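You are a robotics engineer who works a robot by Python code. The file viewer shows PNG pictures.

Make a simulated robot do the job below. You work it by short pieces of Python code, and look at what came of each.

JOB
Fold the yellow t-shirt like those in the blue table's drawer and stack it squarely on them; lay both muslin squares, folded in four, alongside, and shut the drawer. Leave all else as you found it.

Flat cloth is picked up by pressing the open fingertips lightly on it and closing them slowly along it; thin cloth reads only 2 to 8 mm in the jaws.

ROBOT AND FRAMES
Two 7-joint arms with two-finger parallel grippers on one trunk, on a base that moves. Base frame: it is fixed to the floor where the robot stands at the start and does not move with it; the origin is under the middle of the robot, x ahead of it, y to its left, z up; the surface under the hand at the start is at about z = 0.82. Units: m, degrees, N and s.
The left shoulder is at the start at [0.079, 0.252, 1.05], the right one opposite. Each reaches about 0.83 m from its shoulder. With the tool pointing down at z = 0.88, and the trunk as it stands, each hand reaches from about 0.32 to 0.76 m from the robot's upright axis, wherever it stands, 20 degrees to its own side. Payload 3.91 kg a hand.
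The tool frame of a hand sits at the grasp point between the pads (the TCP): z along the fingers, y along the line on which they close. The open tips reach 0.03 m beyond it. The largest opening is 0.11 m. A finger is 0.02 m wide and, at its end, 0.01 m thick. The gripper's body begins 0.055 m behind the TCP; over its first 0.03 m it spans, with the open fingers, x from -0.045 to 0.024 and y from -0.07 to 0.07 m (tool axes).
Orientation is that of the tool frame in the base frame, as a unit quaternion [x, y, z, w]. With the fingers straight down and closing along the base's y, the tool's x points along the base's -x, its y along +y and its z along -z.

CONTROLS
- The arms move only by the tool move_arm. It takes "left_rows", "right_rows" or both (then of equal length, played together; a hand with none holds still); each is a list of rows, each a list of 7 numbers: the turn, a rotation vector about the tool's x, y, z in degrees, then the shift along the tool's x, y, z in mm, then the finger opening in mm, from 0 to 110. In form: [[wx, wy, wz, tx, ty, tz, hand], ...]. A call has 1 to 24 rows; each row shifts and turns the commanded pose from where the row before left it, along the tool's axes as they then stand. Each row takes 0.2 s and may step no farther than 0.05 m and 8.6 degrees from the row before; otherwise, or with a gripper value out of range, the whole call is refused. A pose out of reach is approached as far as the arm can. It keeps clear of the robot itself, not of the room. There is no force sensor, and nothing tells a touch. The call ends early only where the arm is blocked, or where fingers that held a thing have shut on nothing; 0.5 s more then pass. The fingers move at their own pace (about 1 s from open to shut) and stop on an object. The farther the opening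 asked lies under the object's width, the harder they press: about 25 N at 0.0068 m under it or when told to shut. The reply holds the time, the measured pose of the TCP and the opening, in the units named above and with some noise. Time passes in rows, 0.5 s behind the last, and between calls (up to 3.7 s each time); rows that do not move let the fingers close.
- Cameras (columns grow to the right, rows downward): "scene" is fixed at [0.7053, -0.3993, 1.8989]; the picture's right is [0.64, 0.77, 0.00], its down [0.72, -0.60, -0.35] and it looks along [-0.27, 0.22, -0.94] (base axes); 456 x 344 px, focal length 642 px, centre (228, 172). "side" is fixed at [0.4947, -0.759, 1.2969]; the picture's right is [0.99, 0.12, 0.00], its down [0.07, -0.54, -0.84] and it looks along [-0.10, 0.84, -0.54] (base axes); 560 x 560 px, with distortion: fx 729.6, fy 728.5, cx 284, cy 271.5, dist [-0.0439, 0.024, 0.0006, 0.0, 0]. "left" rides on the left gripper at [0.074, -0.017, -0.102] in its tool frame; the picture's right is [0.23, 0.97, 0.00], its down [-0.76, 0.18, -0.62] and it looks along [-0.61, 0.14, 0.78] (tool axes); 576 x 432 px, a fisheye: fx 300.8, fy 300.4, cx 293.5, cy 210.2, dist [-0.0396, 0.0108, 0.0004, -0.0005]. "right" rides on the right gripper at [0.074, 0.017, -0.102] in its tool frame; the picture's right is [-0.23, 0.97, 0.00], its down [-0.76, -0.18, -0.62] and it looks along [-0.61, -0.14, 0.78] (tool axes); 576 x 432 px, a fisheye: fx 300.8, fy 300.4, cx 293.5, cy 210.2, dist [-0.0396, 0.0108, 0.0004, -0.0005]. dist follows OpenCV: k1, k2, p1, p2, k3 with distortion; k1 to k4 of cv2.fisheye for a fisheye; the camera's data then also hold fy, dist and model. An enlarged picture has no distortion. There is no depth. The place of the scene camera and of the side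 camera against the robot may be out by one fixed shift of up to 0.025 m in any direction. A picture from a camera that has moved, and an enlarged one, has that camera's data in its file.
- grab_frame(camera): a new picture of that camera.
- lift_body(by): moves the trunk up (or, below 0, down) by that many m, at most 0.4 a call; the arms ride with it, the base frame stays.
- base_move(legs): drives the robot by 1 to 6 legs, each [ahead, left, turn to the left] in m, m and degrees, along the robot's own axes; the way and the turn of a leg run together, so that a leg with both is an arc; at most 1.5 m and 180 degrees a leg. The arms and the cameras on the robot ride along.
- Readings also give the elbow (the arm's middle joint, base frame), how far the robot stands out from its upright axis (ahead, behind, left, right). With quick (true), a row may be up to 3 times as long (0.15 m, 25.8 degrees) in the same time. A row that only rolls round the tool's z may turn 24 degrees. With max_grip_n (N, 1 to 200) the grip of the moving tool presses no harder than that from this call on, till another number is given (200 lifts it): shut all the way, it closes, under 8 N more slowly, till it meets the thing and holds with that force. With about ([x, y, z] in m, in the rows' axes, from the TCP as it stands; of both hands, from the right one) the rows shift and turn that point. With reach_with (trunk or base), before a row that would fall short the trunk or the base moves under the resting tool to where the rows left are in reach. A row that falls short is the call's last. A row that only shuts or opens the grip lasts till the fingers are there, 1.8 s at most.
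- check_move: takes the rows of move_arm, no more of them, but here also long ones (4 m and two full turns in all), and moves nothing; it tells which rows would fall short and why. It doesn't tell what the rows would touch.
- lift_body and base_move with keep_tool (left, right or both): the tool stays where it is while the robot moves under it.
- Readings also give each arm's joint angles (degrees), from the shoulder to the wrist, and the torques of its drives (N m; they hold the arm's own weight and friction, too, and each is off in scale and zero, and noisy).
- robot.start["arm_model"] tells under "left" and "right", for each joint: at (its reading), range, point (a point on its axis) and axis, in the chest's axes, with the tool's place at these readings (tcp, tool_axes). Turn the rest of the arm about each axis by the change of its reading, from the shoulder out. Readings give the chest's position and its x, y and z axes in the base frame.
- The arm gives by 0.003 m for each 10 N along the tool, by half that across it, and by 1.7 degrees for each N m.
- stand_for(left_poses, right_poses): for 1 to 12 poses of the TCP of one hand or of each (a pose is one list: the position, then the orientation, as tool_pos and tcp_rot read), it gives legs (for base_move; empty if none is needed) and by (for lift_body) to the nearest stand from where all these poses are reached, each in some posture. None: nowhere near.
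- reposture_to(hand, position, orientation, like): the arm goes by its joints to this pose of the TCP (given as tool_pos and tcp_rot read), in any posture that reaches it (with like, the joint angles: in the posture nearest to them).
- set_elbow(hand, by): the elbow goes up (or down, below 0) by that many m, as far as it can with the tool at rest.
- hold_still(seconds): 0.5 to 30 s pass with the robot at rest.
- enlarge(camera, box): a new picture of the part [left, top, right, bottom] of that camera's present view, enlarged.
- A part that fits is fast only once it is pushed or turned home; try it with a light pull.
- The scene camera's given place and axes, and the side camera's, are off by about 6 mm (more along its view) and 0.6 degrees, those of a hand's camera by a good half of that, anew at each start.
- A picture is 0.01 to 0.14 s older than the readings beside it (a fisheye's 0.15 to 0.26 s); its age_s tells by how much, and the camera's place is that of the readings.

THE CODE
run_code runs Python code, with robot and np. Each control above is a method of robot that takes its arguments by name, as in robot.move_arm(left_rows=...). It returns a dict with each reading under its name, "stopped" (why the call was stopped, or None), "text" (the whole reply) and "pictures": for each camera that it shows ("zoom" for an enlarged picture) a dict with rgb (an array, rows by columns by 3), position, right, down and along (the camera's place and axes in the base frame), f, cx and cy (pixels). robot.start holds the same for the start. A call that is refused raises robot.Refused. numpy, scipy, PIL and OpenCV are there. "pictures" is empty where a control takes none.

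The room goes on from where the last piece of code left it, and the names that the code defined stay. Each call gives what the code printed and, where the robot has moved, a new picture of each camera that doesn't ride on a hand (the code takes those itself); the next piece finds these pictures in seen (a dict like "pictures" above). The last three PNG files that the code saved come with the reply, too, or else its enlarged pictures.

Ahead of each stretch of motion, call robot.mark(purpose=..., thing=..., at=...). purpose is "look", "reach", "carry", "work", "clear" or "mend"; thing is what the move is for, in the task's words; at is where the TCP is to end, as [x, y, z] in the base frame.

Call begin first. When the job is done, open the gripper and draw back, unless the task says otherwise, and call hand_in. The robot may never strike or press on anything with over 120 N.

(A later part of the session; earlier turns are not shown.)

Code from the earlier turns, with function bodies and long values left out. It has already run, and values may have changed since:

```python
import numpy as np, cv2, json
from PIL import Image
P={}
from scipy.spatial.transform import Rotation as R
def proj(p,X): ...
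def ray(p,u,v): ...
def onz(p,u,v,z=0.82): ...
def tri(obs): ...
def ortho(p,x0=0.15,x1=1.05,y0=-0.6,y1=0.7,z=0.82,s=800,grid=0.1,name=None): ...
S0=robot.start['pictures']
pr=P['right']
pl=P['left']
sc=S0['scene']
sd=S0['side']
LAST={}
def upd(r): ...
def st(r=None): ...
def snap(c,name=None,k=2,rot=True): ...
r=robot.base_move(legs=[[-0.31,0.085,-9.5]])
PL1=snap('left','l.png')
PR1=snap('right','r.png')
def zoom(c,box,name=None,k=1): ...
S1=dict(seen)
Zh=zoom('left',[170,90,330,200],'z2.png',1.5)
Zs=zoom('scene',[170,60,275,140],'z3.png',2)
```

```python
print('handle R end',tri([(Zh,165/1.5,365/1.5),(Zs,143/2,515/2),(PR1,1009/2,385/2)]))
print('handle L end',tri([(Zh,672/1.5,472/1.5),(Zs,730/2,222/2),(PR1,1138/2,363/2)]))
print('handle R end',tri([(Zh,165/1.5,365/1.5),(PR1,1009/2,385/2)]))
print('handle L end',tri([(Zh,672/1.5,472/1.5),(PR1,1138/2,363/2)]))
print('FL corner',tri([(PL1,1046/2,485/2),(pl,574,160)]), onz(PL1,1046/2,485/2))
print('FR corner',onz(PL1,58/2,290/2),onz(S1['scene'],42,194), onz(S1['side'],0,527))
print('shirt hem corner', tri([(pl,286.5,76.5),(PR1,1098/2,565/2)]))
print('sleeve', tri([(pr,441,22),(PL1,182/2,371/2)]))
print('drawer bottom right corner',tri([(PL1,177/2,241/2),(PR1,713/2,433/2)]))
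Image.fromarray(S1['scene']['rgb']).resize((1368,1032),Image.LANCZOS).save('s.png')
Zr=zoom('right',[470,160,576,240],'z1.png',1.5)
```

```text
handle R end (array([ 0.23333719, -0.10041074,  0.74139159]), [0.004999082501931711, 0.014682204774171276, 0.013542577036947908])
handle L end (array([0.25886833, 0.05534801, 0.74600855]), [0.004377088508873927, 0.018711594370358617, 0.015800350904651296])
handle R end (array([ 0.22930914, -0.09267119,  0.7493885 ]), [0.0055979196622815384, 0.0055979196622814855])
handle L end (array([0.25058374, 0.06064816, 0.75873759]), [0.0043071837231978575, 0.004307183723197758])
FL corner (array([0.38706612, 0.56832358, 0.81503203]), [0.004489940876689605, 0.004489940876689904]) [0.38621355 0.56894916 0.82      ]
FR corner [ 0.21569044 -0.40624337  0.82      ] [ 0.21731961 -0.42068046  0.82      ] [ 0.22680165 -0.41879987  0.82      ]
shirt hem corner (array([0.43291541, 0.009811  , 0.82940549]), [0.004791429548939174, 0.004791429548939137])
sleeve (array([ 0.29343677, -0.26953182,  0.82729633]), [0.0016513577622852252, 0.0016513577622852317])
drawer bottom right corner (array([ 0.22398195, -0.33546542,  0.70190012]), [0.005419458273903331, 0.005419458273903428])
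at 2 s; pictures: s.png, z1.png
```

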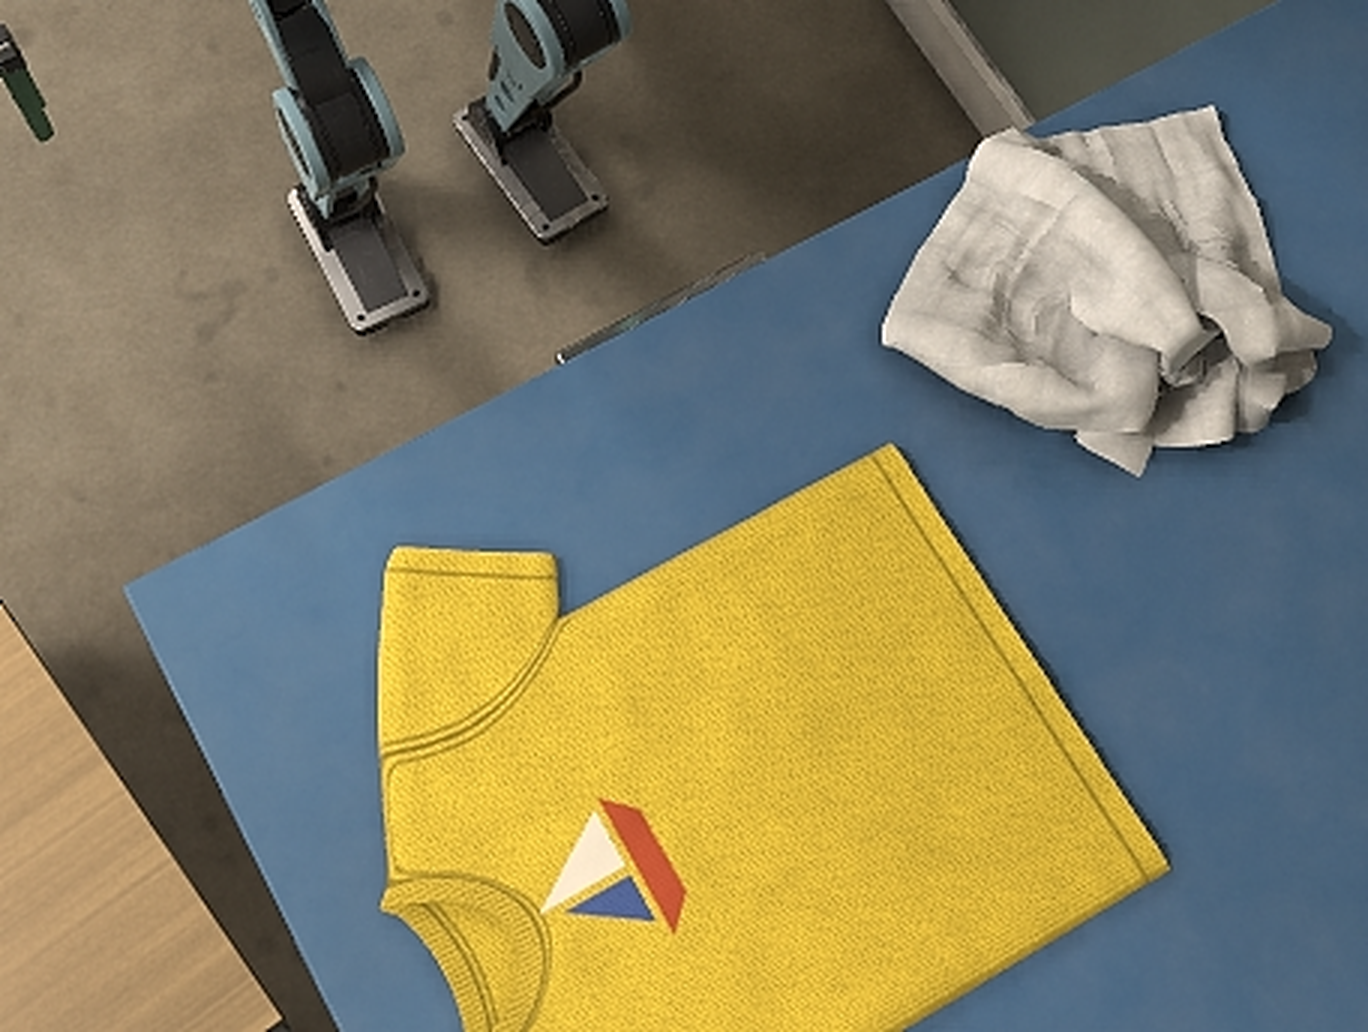

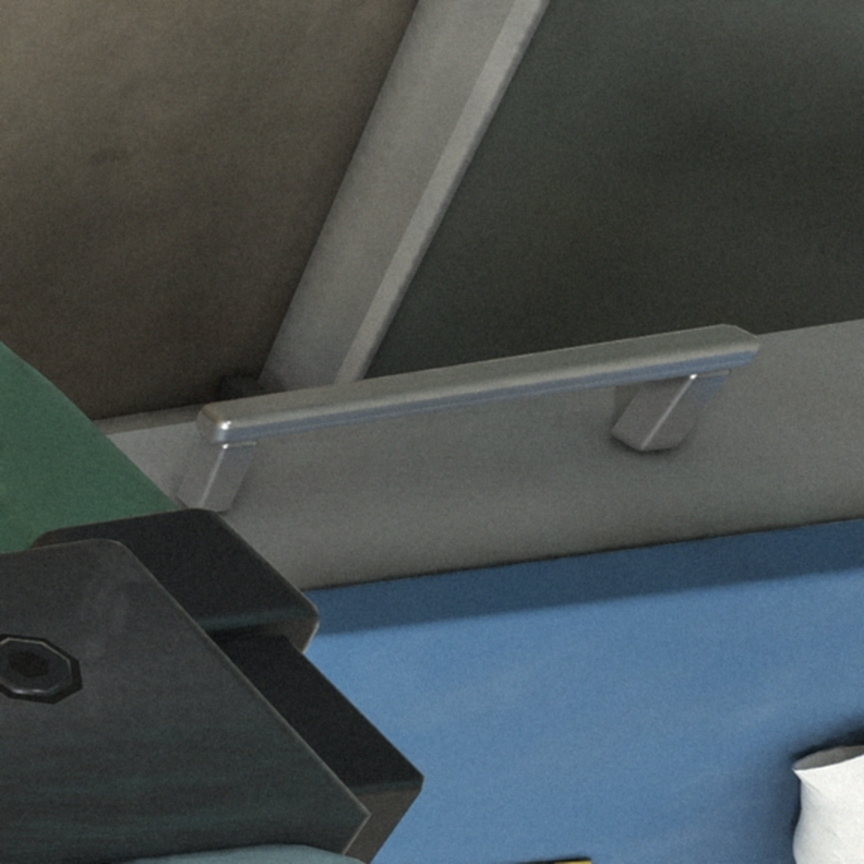

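```python
from scipy.optimize import least_squares
def logo(p):
    im=p['rgb'].astype(float); r,g,b=im[...,0],im[...,1],im[...,2]
    uv=proj(p,np.array([0.535,-0.30,0.822]))
    out={}
    yy,xx=np.mgrid[:im.shape[0],:im.shape[1]]
    near=np.hypot(xx-uv[0],yy-uv[1])<(70 if p.get('model')=='radial' else 35)
    for n,m in dict(red=(r>1.6*g)&(r>100),blue=(b>r*1.15),white=(b>0.72*r)&(r>150)&(b<r*1.05)).items():
        m=m&near; k,lab,stt,cen=cv2.connectedComponentsWithStats(m.astype(np.uint8))
        i=1+np.argmax(stt[1:,4]); out[n]=cen[i]+0.5
    return out
sc=S1['scene']; sd=S1['side']
obs=[] # (camname, pic, pointname, u, v)
for cn,p in (('scene',sc),('side',sd),('left',pl)):
    for n,uv in logo(p).items(): obs.append((cn,p,n,*uv)); print(cn,n,uv.round(1),onz(p,*uv).round(4))
for n,(u,v) in dict(FR=(124,587),hemN=(893,443),hemF=(1169,868),cuffLo=(557,553),cuffUp=(394,547),colN=(381,906),wc1=(884,343),wc2=(1214,105),wc3=(1140,477),pit=(560,620)).items(): obs.append(('scene',sc,n,u/3,v/3))
for n,(u,v) in dict(hemN=(316,267),cuffLo=(221,369),cuffUp=(141,414),colN=(302,557),FL=(314,110),wc1=(277,247),wc2=(309,156),wc3=(406,235),pit=(252,389)).items(): obs.append(('side',sd,n,u,v))
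for n,(u,v) in dict(hemN=(573,153),colN=(52,148),wc1=(664,82),wc2=(1017,248),wc3=(682,346),pit=(231,52),farR=(56,456)).items(): obs.append(('left',pl,n,u/2,v/2))
for n,(u,v) in dict(cuffLo=(1018,184),cuffUp=(882,44),colN=(632,417),pit=(979,246)).items(): obs.append(('right',pr,n,u/2,v/2))
for n,(u,v) in dict(FR=(58,290),FL=(1046,485),cuffUp=(182,371),wc1=(559,479),dBR=(177,241)).items(): obs.append(('left',PL1,n,u/2,v/2))
for n,(u,v) in dict(hemN=(1098,565),dBR=(713,433)).items(): obs.append(('right',PR1,n,u/2,v/2))
obs+= [('left',Zh,'hR',163/1.5,362/1.5),('left',Zh,'hL',672/1.5,472/1.5),('scene',Zs,'hR',143/2,515/2),('scene',Zs,'hL',730/2,222/2),('right',Zr,'hR',208/1.5,423/1.5),('right',Zr,'hL',742/1.5,343/1.5)]
CAL={c:np.zeros(6) for c in('scene','side','left','right')}
def corr(p,c,cal=None):
    k=(cal or CAL)[c]; q=dict(p); M=np.stack([p['right'],p['down'],p['along']],1)
    U,_,Vt=np.linalg.svd(M); M=U@Vt
    q['position']=p['position']+M@k[:3]; M2=M@R.from_rotvec(k[3:]).as_matrix()
    q['right'],q['down'],q['along']=M2.T; return q
names=sorted({o[2] for o in obs}); 
X0={n:(tri([(o[1],o[3],o[4]) for o in obs if o[2]==n])[0] if sum(o[2]==n for o in obs)>1 else onz(*[(o[1],o[3],o[4]) for o in obs if o[2]==n][0])) for n in names}
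flat=['red','blue','white','hemN','hemF','cuffLo','cuffUp','colN','pit']; tab=['FR','FL','farR']
cams=list(CAL)
def res(x):
    cal={c:x[6*i:6*i+6] for i,c in enumerate(cams)}; zt=x[24]; X={n:x[25+3*i:28+3*i] for i,n in enumerate(names)}
    r=[]
    for c,p,n,u,v in obs:
        q=corr(p,c,cal); w=0.8*p['f']/{'scene':642,'side':730,'left':300,'right':300}[c]
        r+=list((proj(q,X[n])-[u,v])/w)
    for c in cams:
        r+=list(cal[c][:3]/(0.014 if c in('scene','side') else 0.004))+list(cal[c][3:]/np.radians(0.5 if c in('scene','side') else 0.45))
    for n in flat: r.append((X[n][2]-zt-0.003)/0.002)
    for n in tab: r.append((X[n][2]-zt)/0.001)
    r.append((X['hR'][2]-X['hL'][2])/0.001); r.append((zt-0.82)/0.005)
    return np.array(r)
x0=np.concatenate([np.zeros(24),[0.82]]+[X0[n] for n in names])
s=least_squares(res,x0,loss='soft_l1',x_scale=0.01)
for i,c in enumerate(cams): CAL[c]=s.x[6*i:6*i+6]; print(c,(CAL[c][:3]*1000).round(1),np.degrees(CAL[c][3:]).round(2))
print('zt',s.x[24]); XP={n:s.x[25+3*i:28+3*i] for i,n in enumerate(names)}
for n in names: print(n,XP[n].round(4))
rr=res(s.x)[:2*len(obs)].reshape(-1,2)
print([(o[0],o[2],e.round(1).tolist()) for o,e in zip(obs,rr) if np.abs(e).max()>1.5])
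```

```text
scene red [216.3 286.5] [ 0.5417 -0.2882  0.82  ]
scene blue [206.  300.8] [ 0.5492 -0.3166  0.82  ]
scene white [195.8 287.5] [ 0.521  -0.3158  0.82  ]
side red [401.2 436.8] [ 0.5411 -0.2805  0.82  ]
side blue [408.7 462. ] [ 0.5472 -0.3098  0.82  ]
side white [376.7 459. ] [ 0.5197 -0.3097  0.82  ]
left red [ 85.  124.2] [ 0.5422 -0.2754  0.82  ]
left blue [ 71.6 129. ] [ 0.5531 -0.3052  0.82  ]
left white [ 70.1 111.4] [ 0.5233 -0.3042  0.82  ]
scene [  2.6 -10.3  -8.5] [ 0.24  0.24 -0.01]
side [ -3.7 -10.   -2.6] [-0.17 -0.06  0.06]
left [-0.4  2.2  1.3] [ 0.88 -0.23  0.35]
right [-0.5 -0.7  0.5] [-0.28 -0.93 -0.12]
zt 0.818630029955695
FL [0.3831 0.5603 0.8188]
FR [ 0.2093 -0.4098  0.8184]
blue [ 0.5436 -0.3031  0.8227]
colN [ 0.4599 -0.4071  0.8189]
cuffLo [ 0.3581 -0.2008  0.8227]
cuffUp [ 0.2933 -0.2726  0.8214]
dBR [ 0.2204 -0.3419  0.6983]
farR [ 0.8109 -0.5231  0.8186]
hL [0.2573 0.0567 0.7448]
hR [ 0.2293 -0.099   0.7449]
hemF [ 0.7288 -0.0517  0.8216]
hemN [0.4348 0.0048 0.8216]
pit [ 0.3918 -0.2224  0.8196]
red [ 0.5365 -0.274   0.8227]
wc1 [0.3809 0.0442 0.8236]
wc2 [0.3949 0.3218 0.8296]
wc3 [0.5478 0.1054 0.8182]
white [ 0.5155 -0.3027  0.8224]
[('left', 'blue', [0.1, -1.6]), ('side', 'cuffLo', [2.2, 0.3]), ('left', 'colN', [-0.4, 2.0])]
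at 2 s; pictures: none, as the robot has not moved
```

```python
YAW=-10.2; O=np.array([0.2962,0.0753,0]); RT=R.from_euler('z',YAW,degrees=True); ZT=0.819
def B(p): return O+RT.apply(np.asarray(p,float))
def T(p): return RT.inv().apply(np.asarray(p,float)-O)
RD=R.from_quat([0,1,0,0])
def ori(yaw=0,tilt=0,tdir=0):
    """tool down, turned by yaw (ccw from above, table frame); then fingers leaned by tilt so that tips point toward table direction tdir"""
    ax=np.array([np.sin(np.radians(tdir)),-np.cos(np.radians(tdir)),0])
    return RT*R.from_rotvec(ax*np.radians(tilt))*R.from_euler('z',yaw,degrees=True)*RD
def C(c,p): return corr(p,c)
def orthoT(p,u0=-0.1,u1=0.66,v0=-0.55,v1=0.55,z=None,s=1000,grid=0.05,name=None,marks=()):
    z=ZT+0.002 if z is None else z
    H=int(round((u1-u0)*s)); W=int(round((v1-v0)*s))
    us=u1-(np.arange(H)+.5)/s; vs=v1-(np.arange(W)+.5)/s
    X=np.stack(np.broadcast_arrays(us[:,None],vs[None,:],z),-1)
    X=B(X.reshape(-1,3)).reshape(H,W,3)
    uv=(proj(p,X)-0.5).astype(np.float32)
    im=cv2.remap(np.ascontiguousarray(p['rgb']),uv[...,0],uv[...,1],cv2.INTER_CUBIC)
    if grid:
        ov=im.copy()
        U=np.arange(np.ceil(u0/grid-1e-6)*grid,u1,grid); V=np.arange(np.ceil(v0/grid-1e-6)*grid,v1,grid)
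        for x in U: r=int(round((u1-x)*s)); cv2.line(ov,(0,r),(W,r),(255,255,255),1)
        for y in V: c=int(round((v1-y)*s)); cv2.line(ov,(c,0),(c,H),(255,255,255),1)
        im=cv2.addWeighted(im,.78,ov,.22,0)
        for x in U: r=int(round((u1-x)*s)); cv2.putText(im,f'{x:.2f}',(2,r-2),0,0.42,(255,60,60),1)
        for y in V: c=int(round((v1-y)*s)); cv2.putText(im,f'{y:.2f}',(c+2,12),0,0.38,(60,255,60),1)
    for m in marks: cv2.circle(im,(int((v1-m[1])*s),int((u1-m[0])*s)),4,(255,0,255),1)
    if name: Image.fromarray(im).save(name)
    return im
for n in names: print(n,T(XP[n]).round(4))
CMD={}
def meas(h): return np.array(LAST[h+'_tool_pos']),R.from_quat(LAST[h+'_tcp_rot'])
def sync(hs=('left','right')):
    for h in hs:
        p,q=meas(h); CMD[h]=[p,q,CMD[h][2] if h in CMD else 110.]
sync()
def torows(h,poses,start=None):
    p,q,g=start or CMD[h]; rows=[]
    for P_,Q_,G_ in poses:
        w=np.degrees((q.inv()*Q_).as_rotvec()); t=q.inv().apply(P_-p)*1000
        rows.append([*map(float,w),*map(float,t),float(G_)]); p,q=P_,Q_
    return rows
def chk(**kw):
    a={h+'_rows':torows(h,[(B(p),q,110) for p,q in v]) for h,v in kw.items()}
    r=robot.check_move(**a); print(r['text']); return r
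AM=robot.start['arm_model']
def chest():
    return np.array(LAST['chest position']),np.array(LAST['chest axes']).T
def fk(h,q,ch=None):
    m=AM[h]; Rm=np.eye(3); t=np.zeros(3); pts=[]
    for i in range(7):
        a=np.array(m['axis'][i]); a/=np.linalg.norm(a); c=np.array(m['point'][i]); pts.append(Rm@c+t)
        Ri=R.from_rotvec(a*np.radians(q[i]-m['at'][i])).as_matrix()
        t=t+Rm@(c-Ri@c); Rm=Rm@Ri
    cp,cR=ch or chest()
    return cp+cR@(Rm@np.array(m['tcp'])+t), R.from_matrix(cR@Rm@np.array(m['tool_axes']).T), [cp+cR@x for x in pts]
def ik(h,p,q,q0=None,ch=None):
    q0=np.array(LAST[h+'_joint angles'] if q0 is None else q0,float); rg=np.array(AM[h]['range'])
    def f(x):
        P_,Q_,_=fk(h,x,ch); return np.r_[(P_-p)*1000,np.degrees((Q_*q.inv()).as_rotvec())*3,(x-q0)*0.01]
    s=least_squares(f,np.clip(q0,rg[:,0]+2.1,rg[:,1]-2.1),bounds=(rg[:,0]+2,rg[:,1]-2))
    return s.x,np.linalg.norm(s.fun[:6])
for h in('left','right'): print(fk(h,LAST[h+'_joint angles'])[0],LAST[h+'_tool_pos'],T(LAST[h+'_tool_pos']))
print('robot',T([*LAST['robot x, y, heading'][:2],0]))
for yaw in(90,-90):
  for tilt in (35,50):
    print('---',yaw,tilt)
    chk(right=[([-0.08,-0.104,0.80],ori(yaw,tilt)),([-0.035,-0.104,0.745],ori(yaw,tilt)),([-0.2,-0.104,0.745],ori(yaw,tilt)),([-0.33,-0.104,0.745],ori(yaw,tilt))])
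    for u in(-0.035,-0.33):
        x,e=ik('right',B([u,-0.104,0.745]),ori(yaw,tilt)); print(x.round(0),round(e,2))
```

```text
FL [-3.000e-04  4.927e-01  8.188e-01]
FR [ 4.000e-04 -4.928e-01  8.184e-01]
blue [ 0.3105 -0.3287  0.8227]
colN [ 0.2465 -0.4458  0.8189]
cuffLo [ 0.1099 -0.2608  0.8227]
cuffUp [ 0.0587 -0.343   0.8214]
dBR [-0.0007 -0.424   0.6983]
farR [ 0.6125 -0.4978  0.8186]
hL [-0.035  -0.0252  0.7448]
hR [-0.035  -0.1834  0.7449]
hemF [ 0.4483 -0.0484  0.8216]
hemN [ 0.1489 -0.0448  0.8216]
pit [ 0.1468 -0.2761  0.8196]
red [ 0.2984 -0.3013  0.8227]
wc1 [ 0.0889 -0.0156  0.8236]
wc2 [0.0535 0.2601 0.8296]
wc3 [0.2423 0.0742 0.8182]
white [ 0.2828 -0.3331  0.8224]
[0.12798103 0.05197951 1.06612373] [0.1278, 0.0519, 1.066] [-0.16159476 -0.05285125  1.066     ]
[-0.02629754 -0.34168781  0.95554634] [-0.0265, -0.3416, 0.9559] [-0.24377329 -0.46745639  0.9559    ]
robot [-0.59065283 -0.0727453   0.        ]
--- 90 35
right hand would fall short: row 1, 2, 3, 4 (row 1: joint 1, 2 at its end (1 is at the shoulder); short by 0.094 m and 20.0 degrees; another posture of the arm reaches the last pose; with reach_with the robot looks for a place from which the rows are in reach)
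[ 87.  18. -73. 101.  23. -90. -17.] 0.0
[  28.    7.  -69.  140.  -39. -113.  -42.] 0.02
--- 90 50
right hand would fall short: row 1, 2, 3, 4 (row 1: joint 1, 2 at its end (1 is at the shoulder); short by 0.105 m and 25.0 degrees; the last pose is in reach with the trunk moved by 0.05 m; with reach_with the robot looks for a place from which the rows are in reach)
[ 83.  19. -78. 105.   4. -87. -12.] 0.01
[  41.   15.  -87.  138.  -46. -113.  -25.] 0.01
--- -90 35
right hand would fall short: row 1, 2, 3, 4 (row 1: joint 1, 2 at its end (1 is at the shoulder); short by 0.063 m and 14.0 degrees; another posture of the arm reaches the last pose; with reach_with the robot looks for a place from which the rows are in reach)
[ 64.   4. -44. 101.  -1. -96. 135.] 0.01
[  27.    6.  -69.  140.  -39. -113.  137.] 0.01
--- -90 50
right hand would fall short: row 1, 2, 3, 4 (row 1: joint 1, 7 at its end (1 is at the shoulder); short by 0.075 m and 18.0 degrees; the last pose is in reach with the trunk moved by 0.1 m; with reach_with the robot looks for a place from which the rows are in reach)
[ 55.   3. -44. 105. -17. -83. 134.] 0.01
[ 20.  11. -72. 138. -56. -96. 141.] 0.01
at 2 s; pictures: scene, side
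```

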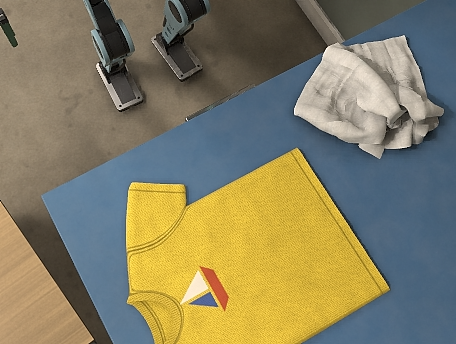

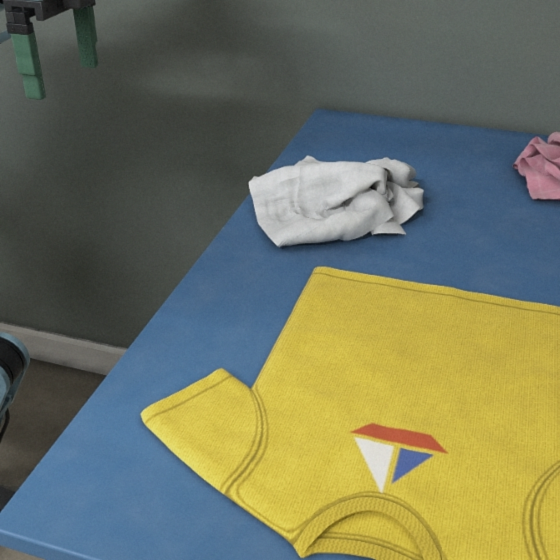

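```python
rng=np.random.default_rng(0)
def fam(h,p,q,n=40,ch=None):
    rg=np.array(AM[h]['range']); out=[]
    for i in range(n):
        q0=rng.uniform(rg[:,0],rg[:,1]); x,e=ik(h,p,q,q0,ch)
        if e<1:
            mg=np.minimum(x-rg[:,0],rg[:,1]-x).min(); el=T(fk(h,x,ch)[2][3]); out.append((x,mg,el))
    out.sort(key=lambda o:(np.sign(o[0][5]),o[2][2])); return out
import time; t0=time.time()
for h,pp,qq in (('right',[-0.035,-0.104,0.745],ori(90,35)),('left',[-0.035,-0.104,0.745],ori(-90,35))):
    print(h)
    for x,mg,el in fam(h,B(pp),qq,30): print(x.round(0),round(mg),el.round(2))
print(time.time()-t0)
for yaw in(90,-90):
    print('left',yaw)
    chk(left=[([-0.10,-0.104,0.82],ori(yaw,35)),([-0.035,-0.104,0.745],ori(yaw,35)),([-0.2,-0.104,0.745],ori(yaw,35)),([-0.33,-0.104,0.745],ori(yaw,35))])
```

```text
right
[ 51. -15. -25. 101. -21. -91. -69.] 8 [-0.39 -0.22  0.76]
[ 58.  -3. -36. 101.  -9. -95. -55.] 20 [-0.35 -0.28  0.76]
[ 92.  19. -79. 101.  27. -88. -12.] 27 [-0.23 -0.4   0.89]
[ 145.   -4. -145.  101.   57.  -44.   37.] 2 [-0.2  -0.28  1.15]
[ 48. -21. -20. 101. 154.  89. 104.] 2 [-0.4  -0.19  0.76]
[ 48. -21. -20. 101. 154.  89. 104.] 2 [-0.4  -0.19  0.76]
[ 48. -21. -20. 101. 154.  89. 104.] 2 [-0.4  -0.19  0.76]
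[  81.   16.  -66.  101. -162.   92.  157.] 2 [-0.26 -0.38  0.84]
[  81.   16.  -66.  101. -162.   92.  157.] 2 [-0.26 -0.38  0.84]
[  81.   16.  -66.  101. -162.   92.  157.] 2 [-0.26 -0.38  0.84]
[  94.   19.  -82.  101. -151.   87.  170.] 2 [-0.22 -0.4   0.9 ]
[  94.   19.  -82.  101. -151.   87.  170.] 2 [-0.22 -0.4   0.9 ]
[ 118.   17. -110.  101. -136.   72. -170.] 2 [-0.19 -0.39  1.01]
[ 118.   17. -110.  101. -136.   72. -170.] 2 [-0.19 -0.39  1.01]
[ 130.   11. -125.  101. -130.   62. -160.] 12 [-0.18 -0.36  1.07]
left
[ 59. -14. -38.  91. -16. -92. -54.] 9 [-0.35  0.08  0.77]
[ 75.  -0. -58.  91.   6. -94. -32.] 21 [-0.28  0.16  0.81]
[ 75.  -0. -59.  91.   6. -94. -32.] 21 [-0.28  0.16  0.81]
[ 76.   0. -60.  91.   8. -94. -30.] 21 [-0.28  0.16  0.82]
[ 84.   4. -69.  91.  16. -92. -21.] 23 [-0.25  0.18  0.85]
[101.   7. -90.  91.  33. -84.  -4.] 30 [-0.21  0.2   0.92]
[ 115.    5. -107.   91.   45.  -75.    8.] 28 [-0.19  0.19  0.99]
[ 138.   -9. -136.   91.   64.  -50.   27.] 11 [-0.2   0.11  1.12]
[ 58. -16. -36.  91. 162.  92. 124.] 2 [-0.36  0.08  0.77]
[ 58. -16. -36.  91. 162.  92. 124.] 2 [-0.36  0.08  0.77]
[ 58. -16. -36.  91. 162.  92. 124.] 2 [-0.36  0.08  0.77]
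[ 58. -16. -36.  91. 162.  92. 124.] 2 [-0.36  0.08  0.77]
[ 58. -16. -36.  91. 162.  92. 124.] 2 [-0.36  0.08  0.77]
[ 54. -21. -31.  91. 156.  89. 118.] 2 [-0.38  0.05  0.77]
[ 54. -21. -31.  91. 156.  89. 118.] 2 [-0.38  0.05  0.77]
[ 54. -21. -31.  91. 156.  89. 118.] 2 [-0.38  0.05  0.77]
[ 54. -21. -31.  91. 156.  89. 118.] 2 [-0.38  0.05  0.77]
[ 54. -21. -31.  91. 156.  89. 118.] 2 [-0.38  0.05  0.77]
[  85.    5.  -71.   91. -162.   92.  160.] 2 [-0.25  0.18  0.85]
[  85.    5.  -71.   91. -162.   92.  160.] 2 [-0.25  0.18  0.85]
[  85.    5.  -71.   91. -162.   92.  160.] 2 [-0.25  0.18  0.85]
[  95.    7.  -83.   91. -152.   87.  170.] 2 [-0.22  0.19  0.9 ]
3.05375075340271
left 90
every row is in reach
left -90
every row is in reach
at 2 s; pictures: scene, side
```

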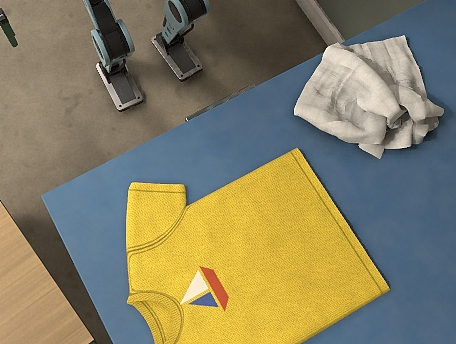

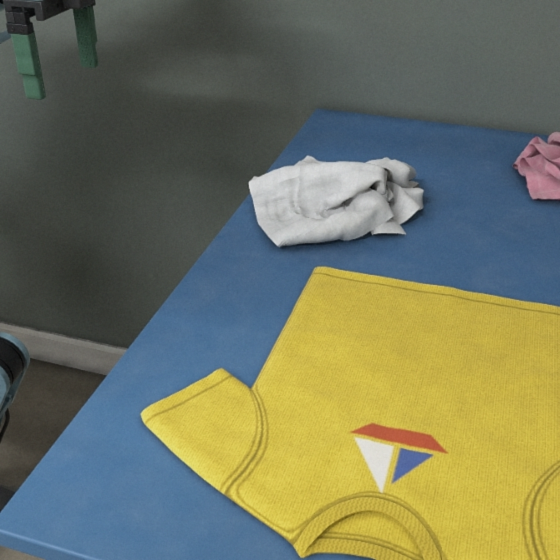

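```python
from scipy.interpolate import PchipInterpolator
from scipy.spatial.transform import Slerp
def plan(step=0.04,turn=8.0,ns=None,smooth=True,**kw):
    """kw: hand -> list of (pos_table|None, rot|None, gap|None). returns hand -> list of poses (base frame)"""
    W={}
    for h,l in kw.items():
        w=[tuple(CMD[h])]
        for p,q,g in l: w.append((w[-1][0] if p is None else B(p), w[-1][1] if q is None else q, w[-1][2] if g is None else g))
        W[h]=w
    m=len(next(iter(W.values())))-1
    steps=step if hasattr(step,'__len__') else [step]*m
    n=[max(1,max(int(np.ceil(max(np.linalg.norm(w[i+1][0]-w[i][0])/steps[i],np.degrees((w[i][1].inv()*w[i+1][1]).magnitude())/turn)-1e-6)) for w in W.values())) for i in range(m)]
    if ns: n=[max(a,b or 0) for a,b in zip(n,ns)]
    for it in range(30):
        k=np.r_[0,np.cumsum(n)]; tt=np.arange(k[-1]+1); out={}; bad=None
        for h,w in W.items():
            Pw=np.array([T(x[0]) for x in w])
            Ps=PchipInterpolator(k,Pw)(tt) if (smooth and m>1) else np.stack([np.interp(tt,k,Pw[:,j]) for j in range(3)],1)
            Qs=Slerp(k,R.concatenate([x[1] for x in w]))(tt); Gs=np.interp(tt,k,[x[2] for x in w])
            d=np.linalg.norm(np.diff(Ps,axis=0),axis=1)
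            if d.max()>0.0492: bad=np.searchsorted(k,np.argmax(d),side='right')-1
            out[h]=[(B(Ps[i]),Qs[i],Gs[i]) for i in range(1,len(tt))]
        if bad is None: break
        n[bad]+=1
    return out
def check(pl_):
    N=len(next(iter(pl_.values()))); idx=sorted(set(np.linspace(0,N-1,min(N,24)).round().astype(int)))
    r=robot.check_move(**{h+'_rows':torows(h,[v[i] for i in idx]) for h,v in pl_.items()}); return r['text']
def play(pl_,quiet=False,**kw):
    N=len(next(iter(pl_.values()))); nc=int(np.ceil(N/24)); cuts=kw.pop('cuts',None) or np.linspace(0,N,nc+1).round().astype(int)
    for a,b in zip(cuts[:-1],cuts[1:]):
        r=robot.move_arm(**{h+'_rows':torows(h,v[a:b]) for h,v in pl_.items()},**kw); upd(r)
        for h,v in pl_.items(): CMD[h]=list(v[b-1])
        if r.get('stopped'):
            print('STOPPED',r['stopped']); print(r['text']); sync(list(pl_)); return False
    if not quiet:
        for h in pl_:
            p,q=meas(h); print(h,'at',T(p).round(4),'err mm',((T(p)-T(CMD[h][0]))*1000).round(1),'deg %.1f'%np.degrees((q*CMD[h][1].inv()).magnitude()),'gap',LAST[h+'_finger_gap'],'q',np.round(LAST[h+'_joint angles']).tolist(),'elb',T(LAST[h+'_elbow']).round(2))
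    return True
def go(step=0.04,turn=8.0,ns=None,smooth=True,opts={},force=False,**kw):
    pl_=plan(step,turn,ns,smooth,**kw); t=check(pl_)
    if 'every row is in reach' not in t and not force: print('NOT RUN:',t); return False
    return play(pl_,**opts)
def mark(purpose,thing,at): robot.mark(purpose=purpose,thing=thing,at=[float(x) for x in B(at)])
QH=ori(90,35); zH=RT.inv().apply(QH.apply([0,0,1])); yH=np.array([np.cos(np.radians(35)),0,np.sin(np.radians(35))])
HB=np.array([-0.035,-0.104,0.745]); GH=HB-0.014*zH-0.006*yH
print(zH,GH)
mark('reach',"drawer handle",GH)
go(left=[(GH-0.05*zH,QH,40)])
PL2=snap('left','l.png'); 
```

```text
[ 5.73576436e-01 -4.06743469e-17 -8.19152044e-01] [-0.04794498 -0.104       0.75302667]
left at [-0.0768 -0.1044  0.7941] err mm [-0.2 -0.4  0.1] deg 0.1 gap 0.04 q [128.0, 4.0, -113.0, 102.0, -126.0, 75.0, 18.0] elb [-0.18  0.18  1.07]
at 5 s; pictures: scene, side, l.png
```

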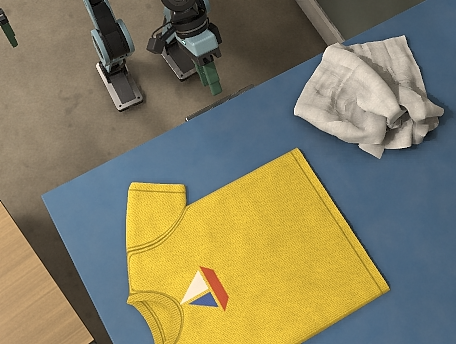

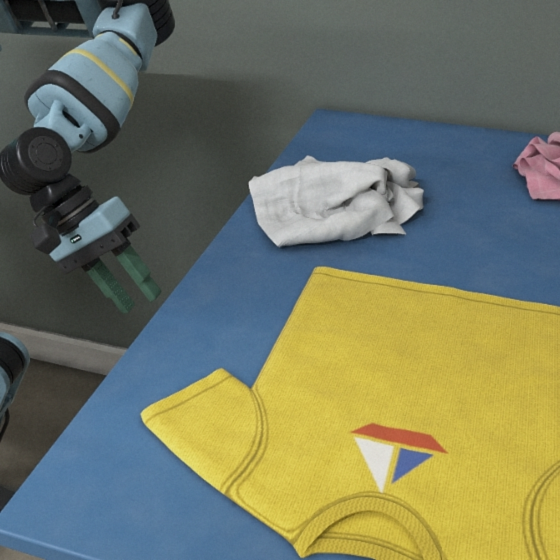

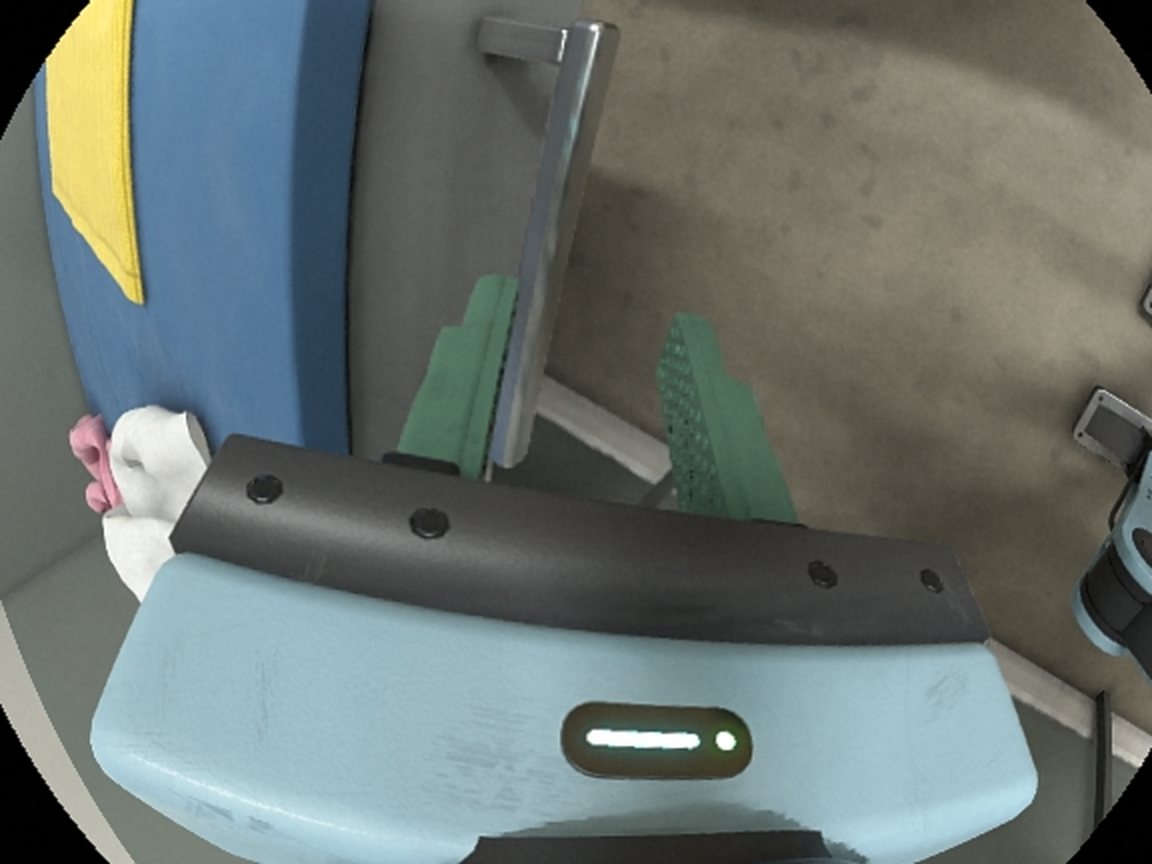

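```python
def tips(h,gap=None,pose=None):
    p,q=pose or meas(h); g=LAST[h+'_finger_gap'] if gap is None else gap
    return [p+q.apply([x,s*(g/2+d),0.03]) for s in(1,-1) for x in(-.01,.01) for d in(0,.01)]
def overlay(p,pts,name,k=2,box=None):
    im=cv2.resize(np.ascontiguousarray(p['rgb']),None,fx=k,fy=k,interpolation=cv2.INTER_CUBIC)
    for x in pts:
        u,v=proj(p,np.array(x))*k; cv2.circle(im,(int(round(u-.5)),int(round(v-.5))),3,(255,0,0),-1)
    if box: im=im[box[1]*k:box[3]*k,box[0]*k:box[2]*k]
    Image.fromarray(im).save(name)
pts=tips('left')+[B([-0.035,v,0.745]) for v in np.linspace(-0.1834,-0.0252,9)]+[B([0,v,ZT]) for v in np.linspace(-0.2,0.1,9)]+[B([0,v,0.745]) for v in(-0.176,-0.033)]
overlay(C('left',PL2),pts,'a.png'); overlay(C('side',seen['side']),tips('left')+[B([0,v,ZT]) for v in np.linspace(-0.2,0.1,9)],'b.png',4,[40,220,240,360]); overlay(C('scene',seen['scene']),pts,'c.png',6,[160,40,280,140])
print(T(tri([(C('left',Zh),163/1.5,362/1.5),(C('right',Zr),208/1.5,423/1.5),(C('left',PL2),597/2,25/2)])[0]))
print(T(tri([(C('left',Zh),672/1.5,472/1.5),(C('right',Zr),742/1.5,343/1.5),(C('left',PL2),510/2,464/2)])[0]))
print('post base',T(tri([(C('left',Zh),187/1.5,487/1.5),(C('left',PL2),482/2,36/2)])[0]))
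```

```text
[-0.03167912 -0.18116334  0.74552864]
[-0.03375052 -0.02487426  0.74647076]
post base [-0.00731833 -0.16932586  0.76936286]
at 5 s; pictures: a.png, b.png, c.png
```

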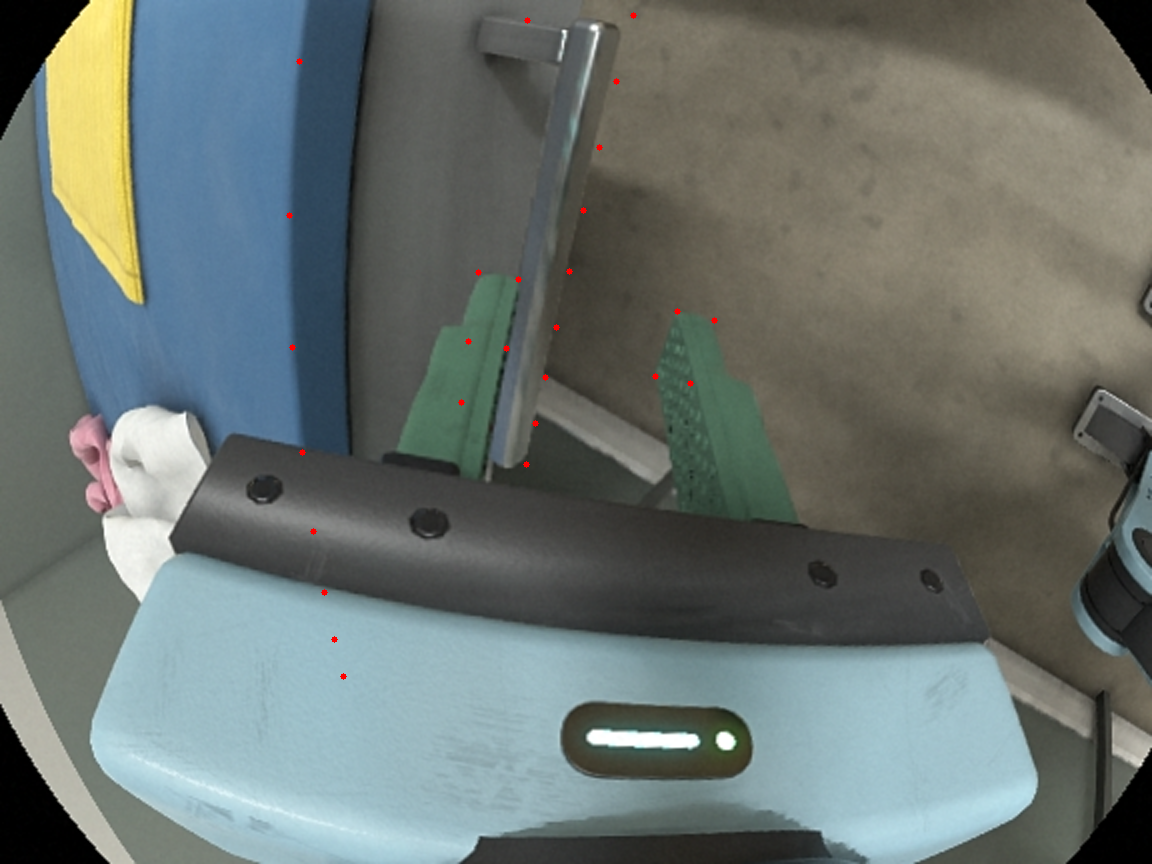

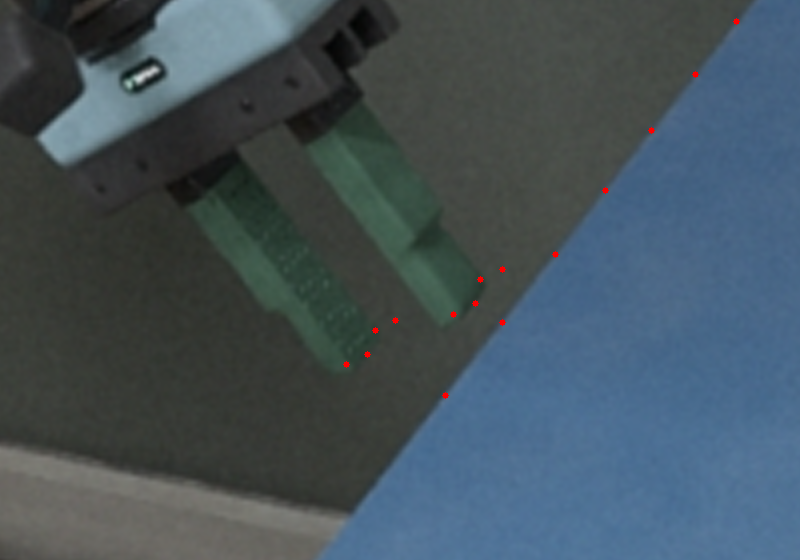

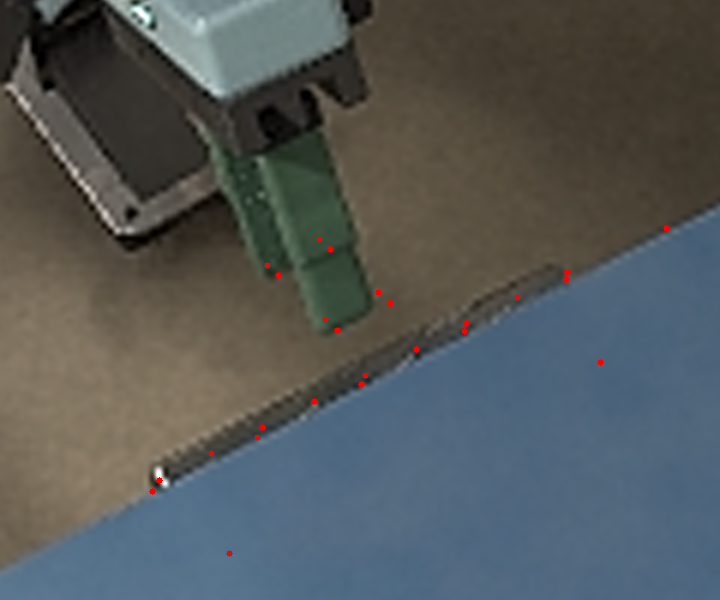

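```python
GH=GH+0.006*yH
mark('reach',"drawer handle",GH)
go(step=0.025,left=[(GH-0.03*zH,QH,40),(GH,QH,40),(None,None,0)],ns=[1,2,1])
mark('work',"open the drawer",GH+[-0.24,0,0])
go(step=[0.01,0.03,0.015],left=[(GH+[-0.02,0,0],None,0),(GH+[-0.21,0,0],None,0),(GH+[-0.24,0,0],None,0)])
print(LAST['left_joint torques'])
Zd=zoom('scene',[0,0,290,200],'z1.png',2.5)
```

```text
left at [-0.0363 -0.1042  0.7613] err mm [ 6.7 -0.2  4.8] deg 0.5 gap 0.0176 q [124.0, 3.0, -115.0, 93.0, -128.0, 69.0, 14.0] elb [-0.18  0.18  1.04]
left at [-0.2755 -0.1035  0.7595] err mm [7.5 0.5 3. ] deg 1.1 gap 0.0176 q [119.0, -8.0, -116.0, 127.0, -132.0, 100.0, 49.0] elb [-0.19  0.11  1.01]
[4.48, -6.38, 5.29, 6.68, 2.03, -2.57, 0.22]
at 10 s; pictures: scene, side, z1.png
```

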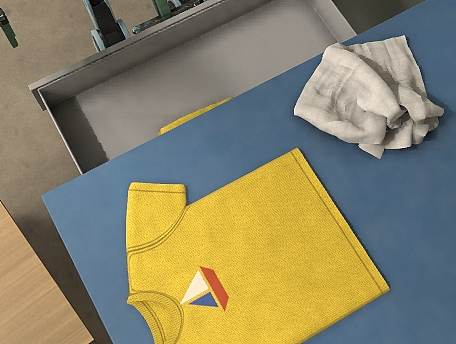

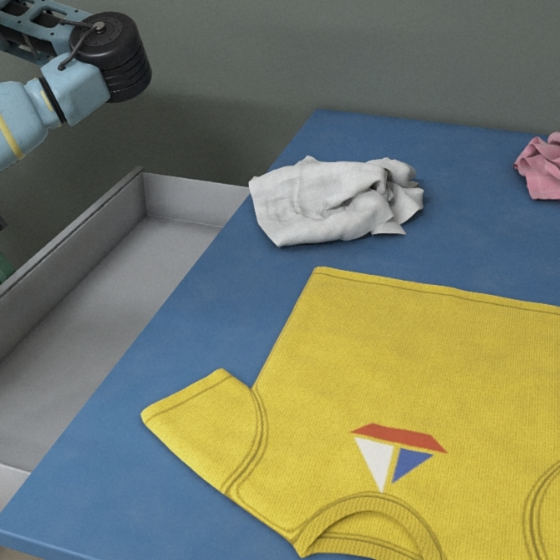

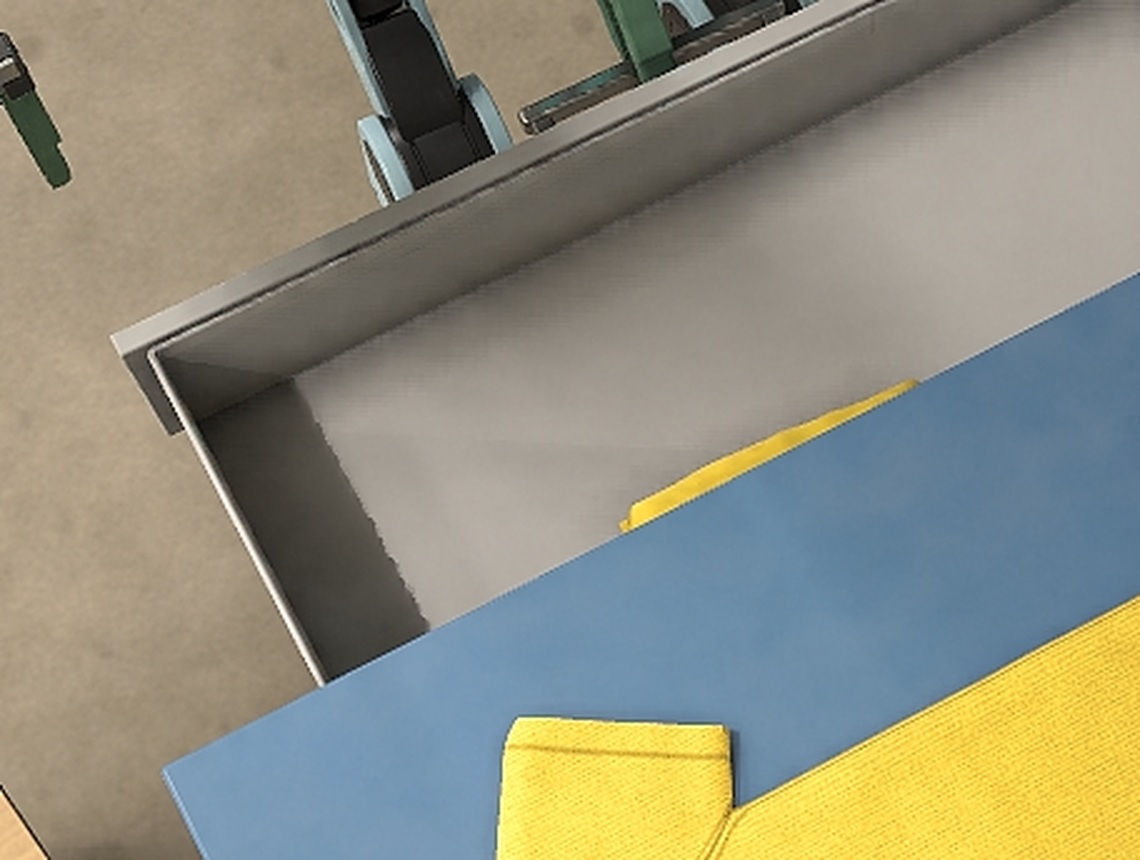

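```python
PR2=snap('right','r.png'); PL3=snap('left','l.png'); st()
```

```text
t 9.5 stopped None base [-0.2983, 0.1084, -9.6] chest [-0.2383, 0.0992, 1.0606] trunk [-0.312, 0.203]
  left [0.0067, 0.0222, 0.7595] [-0.61, 0.729, -0.236, 0.2] gap 0.0176 q [119.0, -8.0, -115.6, 126.6, -132.5, 100.3, 49.2] elbow [0.1271, 0.2199, 1.014]
  right [-0.0258, -0.3421, 0.9554] [0.078, 0.997, -0.001, 0.003] gap 0.1102 q [43.4, 94.4, 7.2, 131.6, 104.9, -99.9, 42.2] elbow [-0.2951, -0.4828, 1.0839]
at 10 s; pictures: r.png, l.png
```

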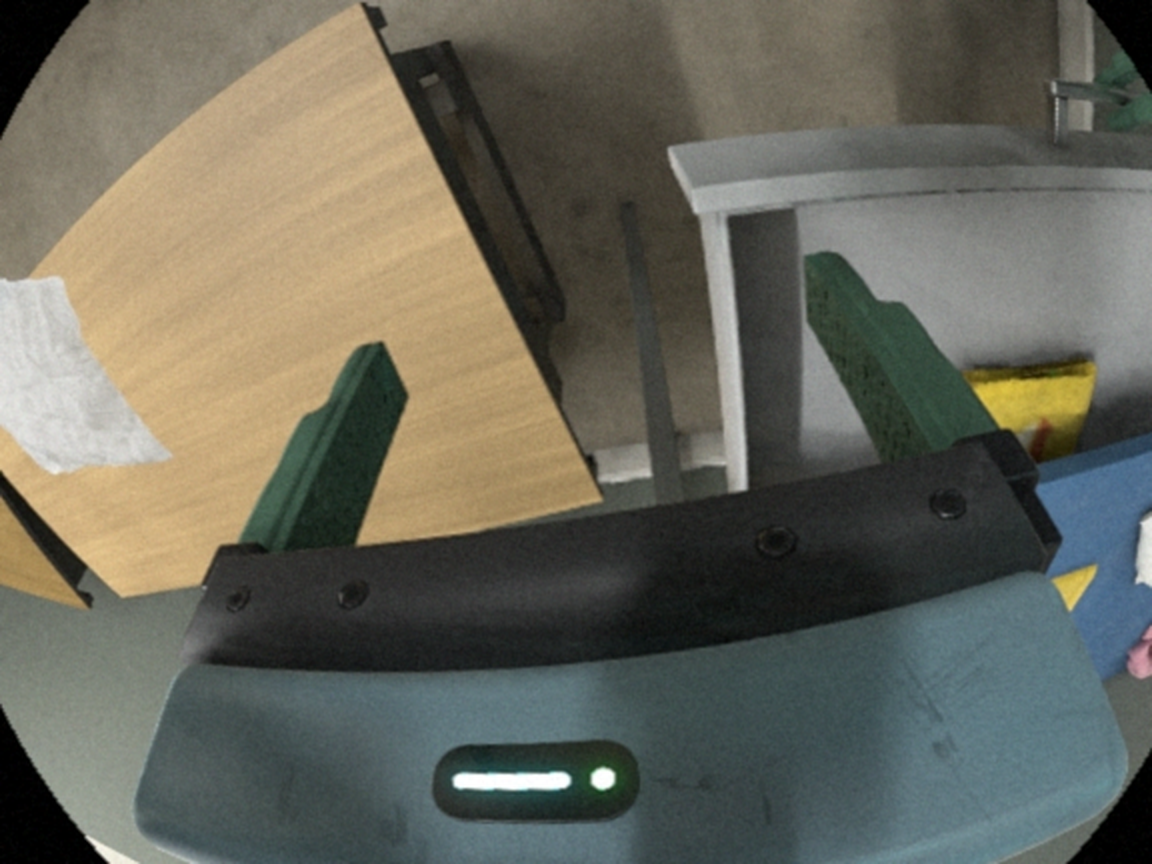

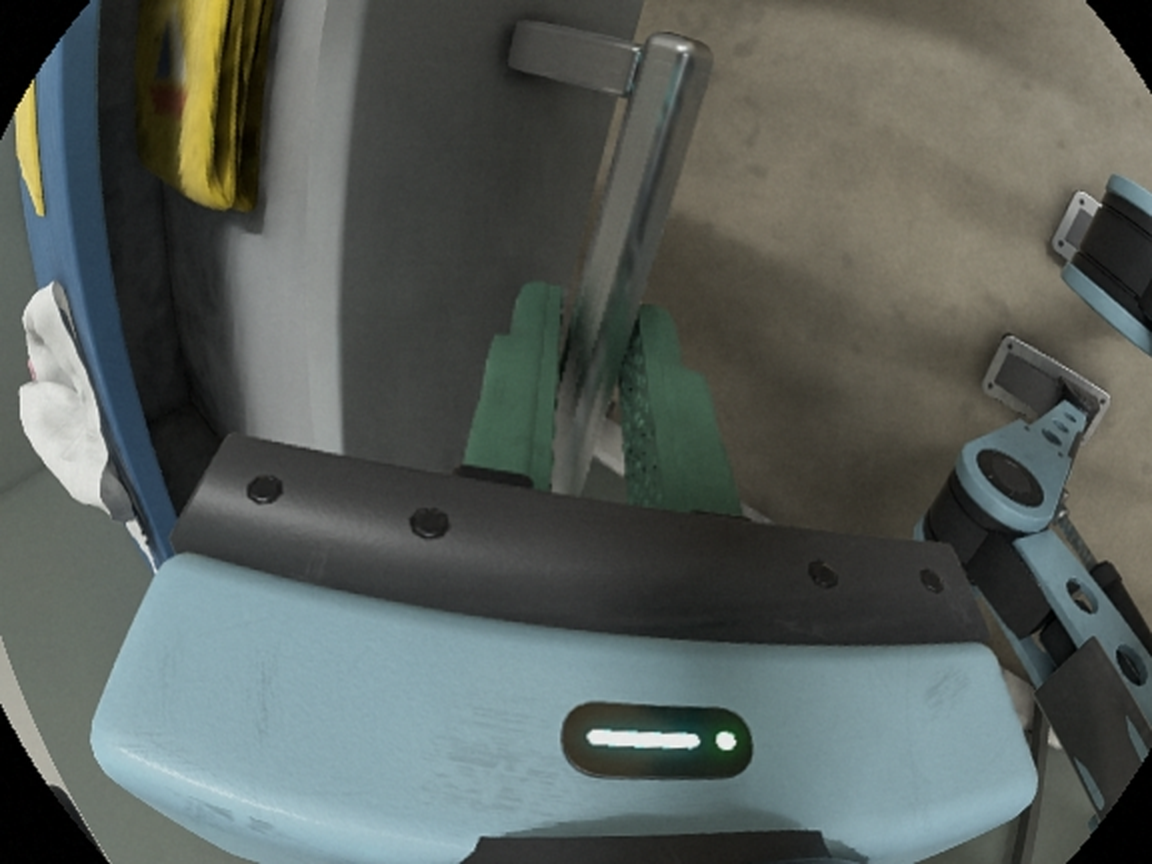

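```python
p=C('left',PL3)
for z in (0.70,0.71): print(z,T(onz(p,190/2,405/2,z)).round(3),T(onz(p,165/2,200/2,z)).round(3),T(onz(p,262/2,231/2,z)).round(3))
sc2=C('scene',seen['scene']); sd2=C('side',seen['side']); zd=C('scene',Zd); pr2=C('right',PR2)
print('front top right corner',T(tri([(zd,110/2.5,337/2.5),(pr2,693/2,187/2)])[0]).round(3))
print('front bottom right',T(tri([(zd,170/2.5,435/2.5)]+[(pr2,690/2,170/2)])[0]).round(3))
print('left top corner',T(onz(sd2,143,167,0.797)).round(3),'left floor corner',T(onz(sd2,147,217,0.705)).round(3))
print('right floor corner',T(onz(zd,292/2.5,377/2.5,0.705)).round(3),'right wall top',T(onz(zd,152/2.5,352/2.5,0.79)).round(3))
print('stack FL',T(tri([(p,215/2,208/2),(pr2,1096/2,364/2)])[0]).round(3), T(onz(zd,632/2.5,507/2.5,0.73)).round(3),T(onz(zd,915/2.5,380/2.5,0.73)).round(3))
Z1=zoom('left',[50,0,170,130],'z1.png',1.5)
```

```text
0.7 [0.237 0.244 0.7  ] [ 0.222 -0.001  0.7  ] [-0.002 -0.037  0.7  ]
0.71 [0.2   0.216 0.71 ] [ 0.186 -0.012  0.71 ] [-0.023 -0.046  0.71 ]
front top right corner [-0.233 -0.426  0.793]
front bottom right [-0.216 -0.421  0.711]
left top corner [-0.217  0.208  0.797] left floor corner [-0.217  0.203  0.705]
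right floor corner [-0.219 -0.354  0.705] right wall top [-0.216 -0.411  0.79 ]
stack FL [-0.039 -0.076  0.742] [-0.05  -0.235  0.73 ] [-0.041 -0.073  0.73 ]
at 10 s; pictures: z1.png
```

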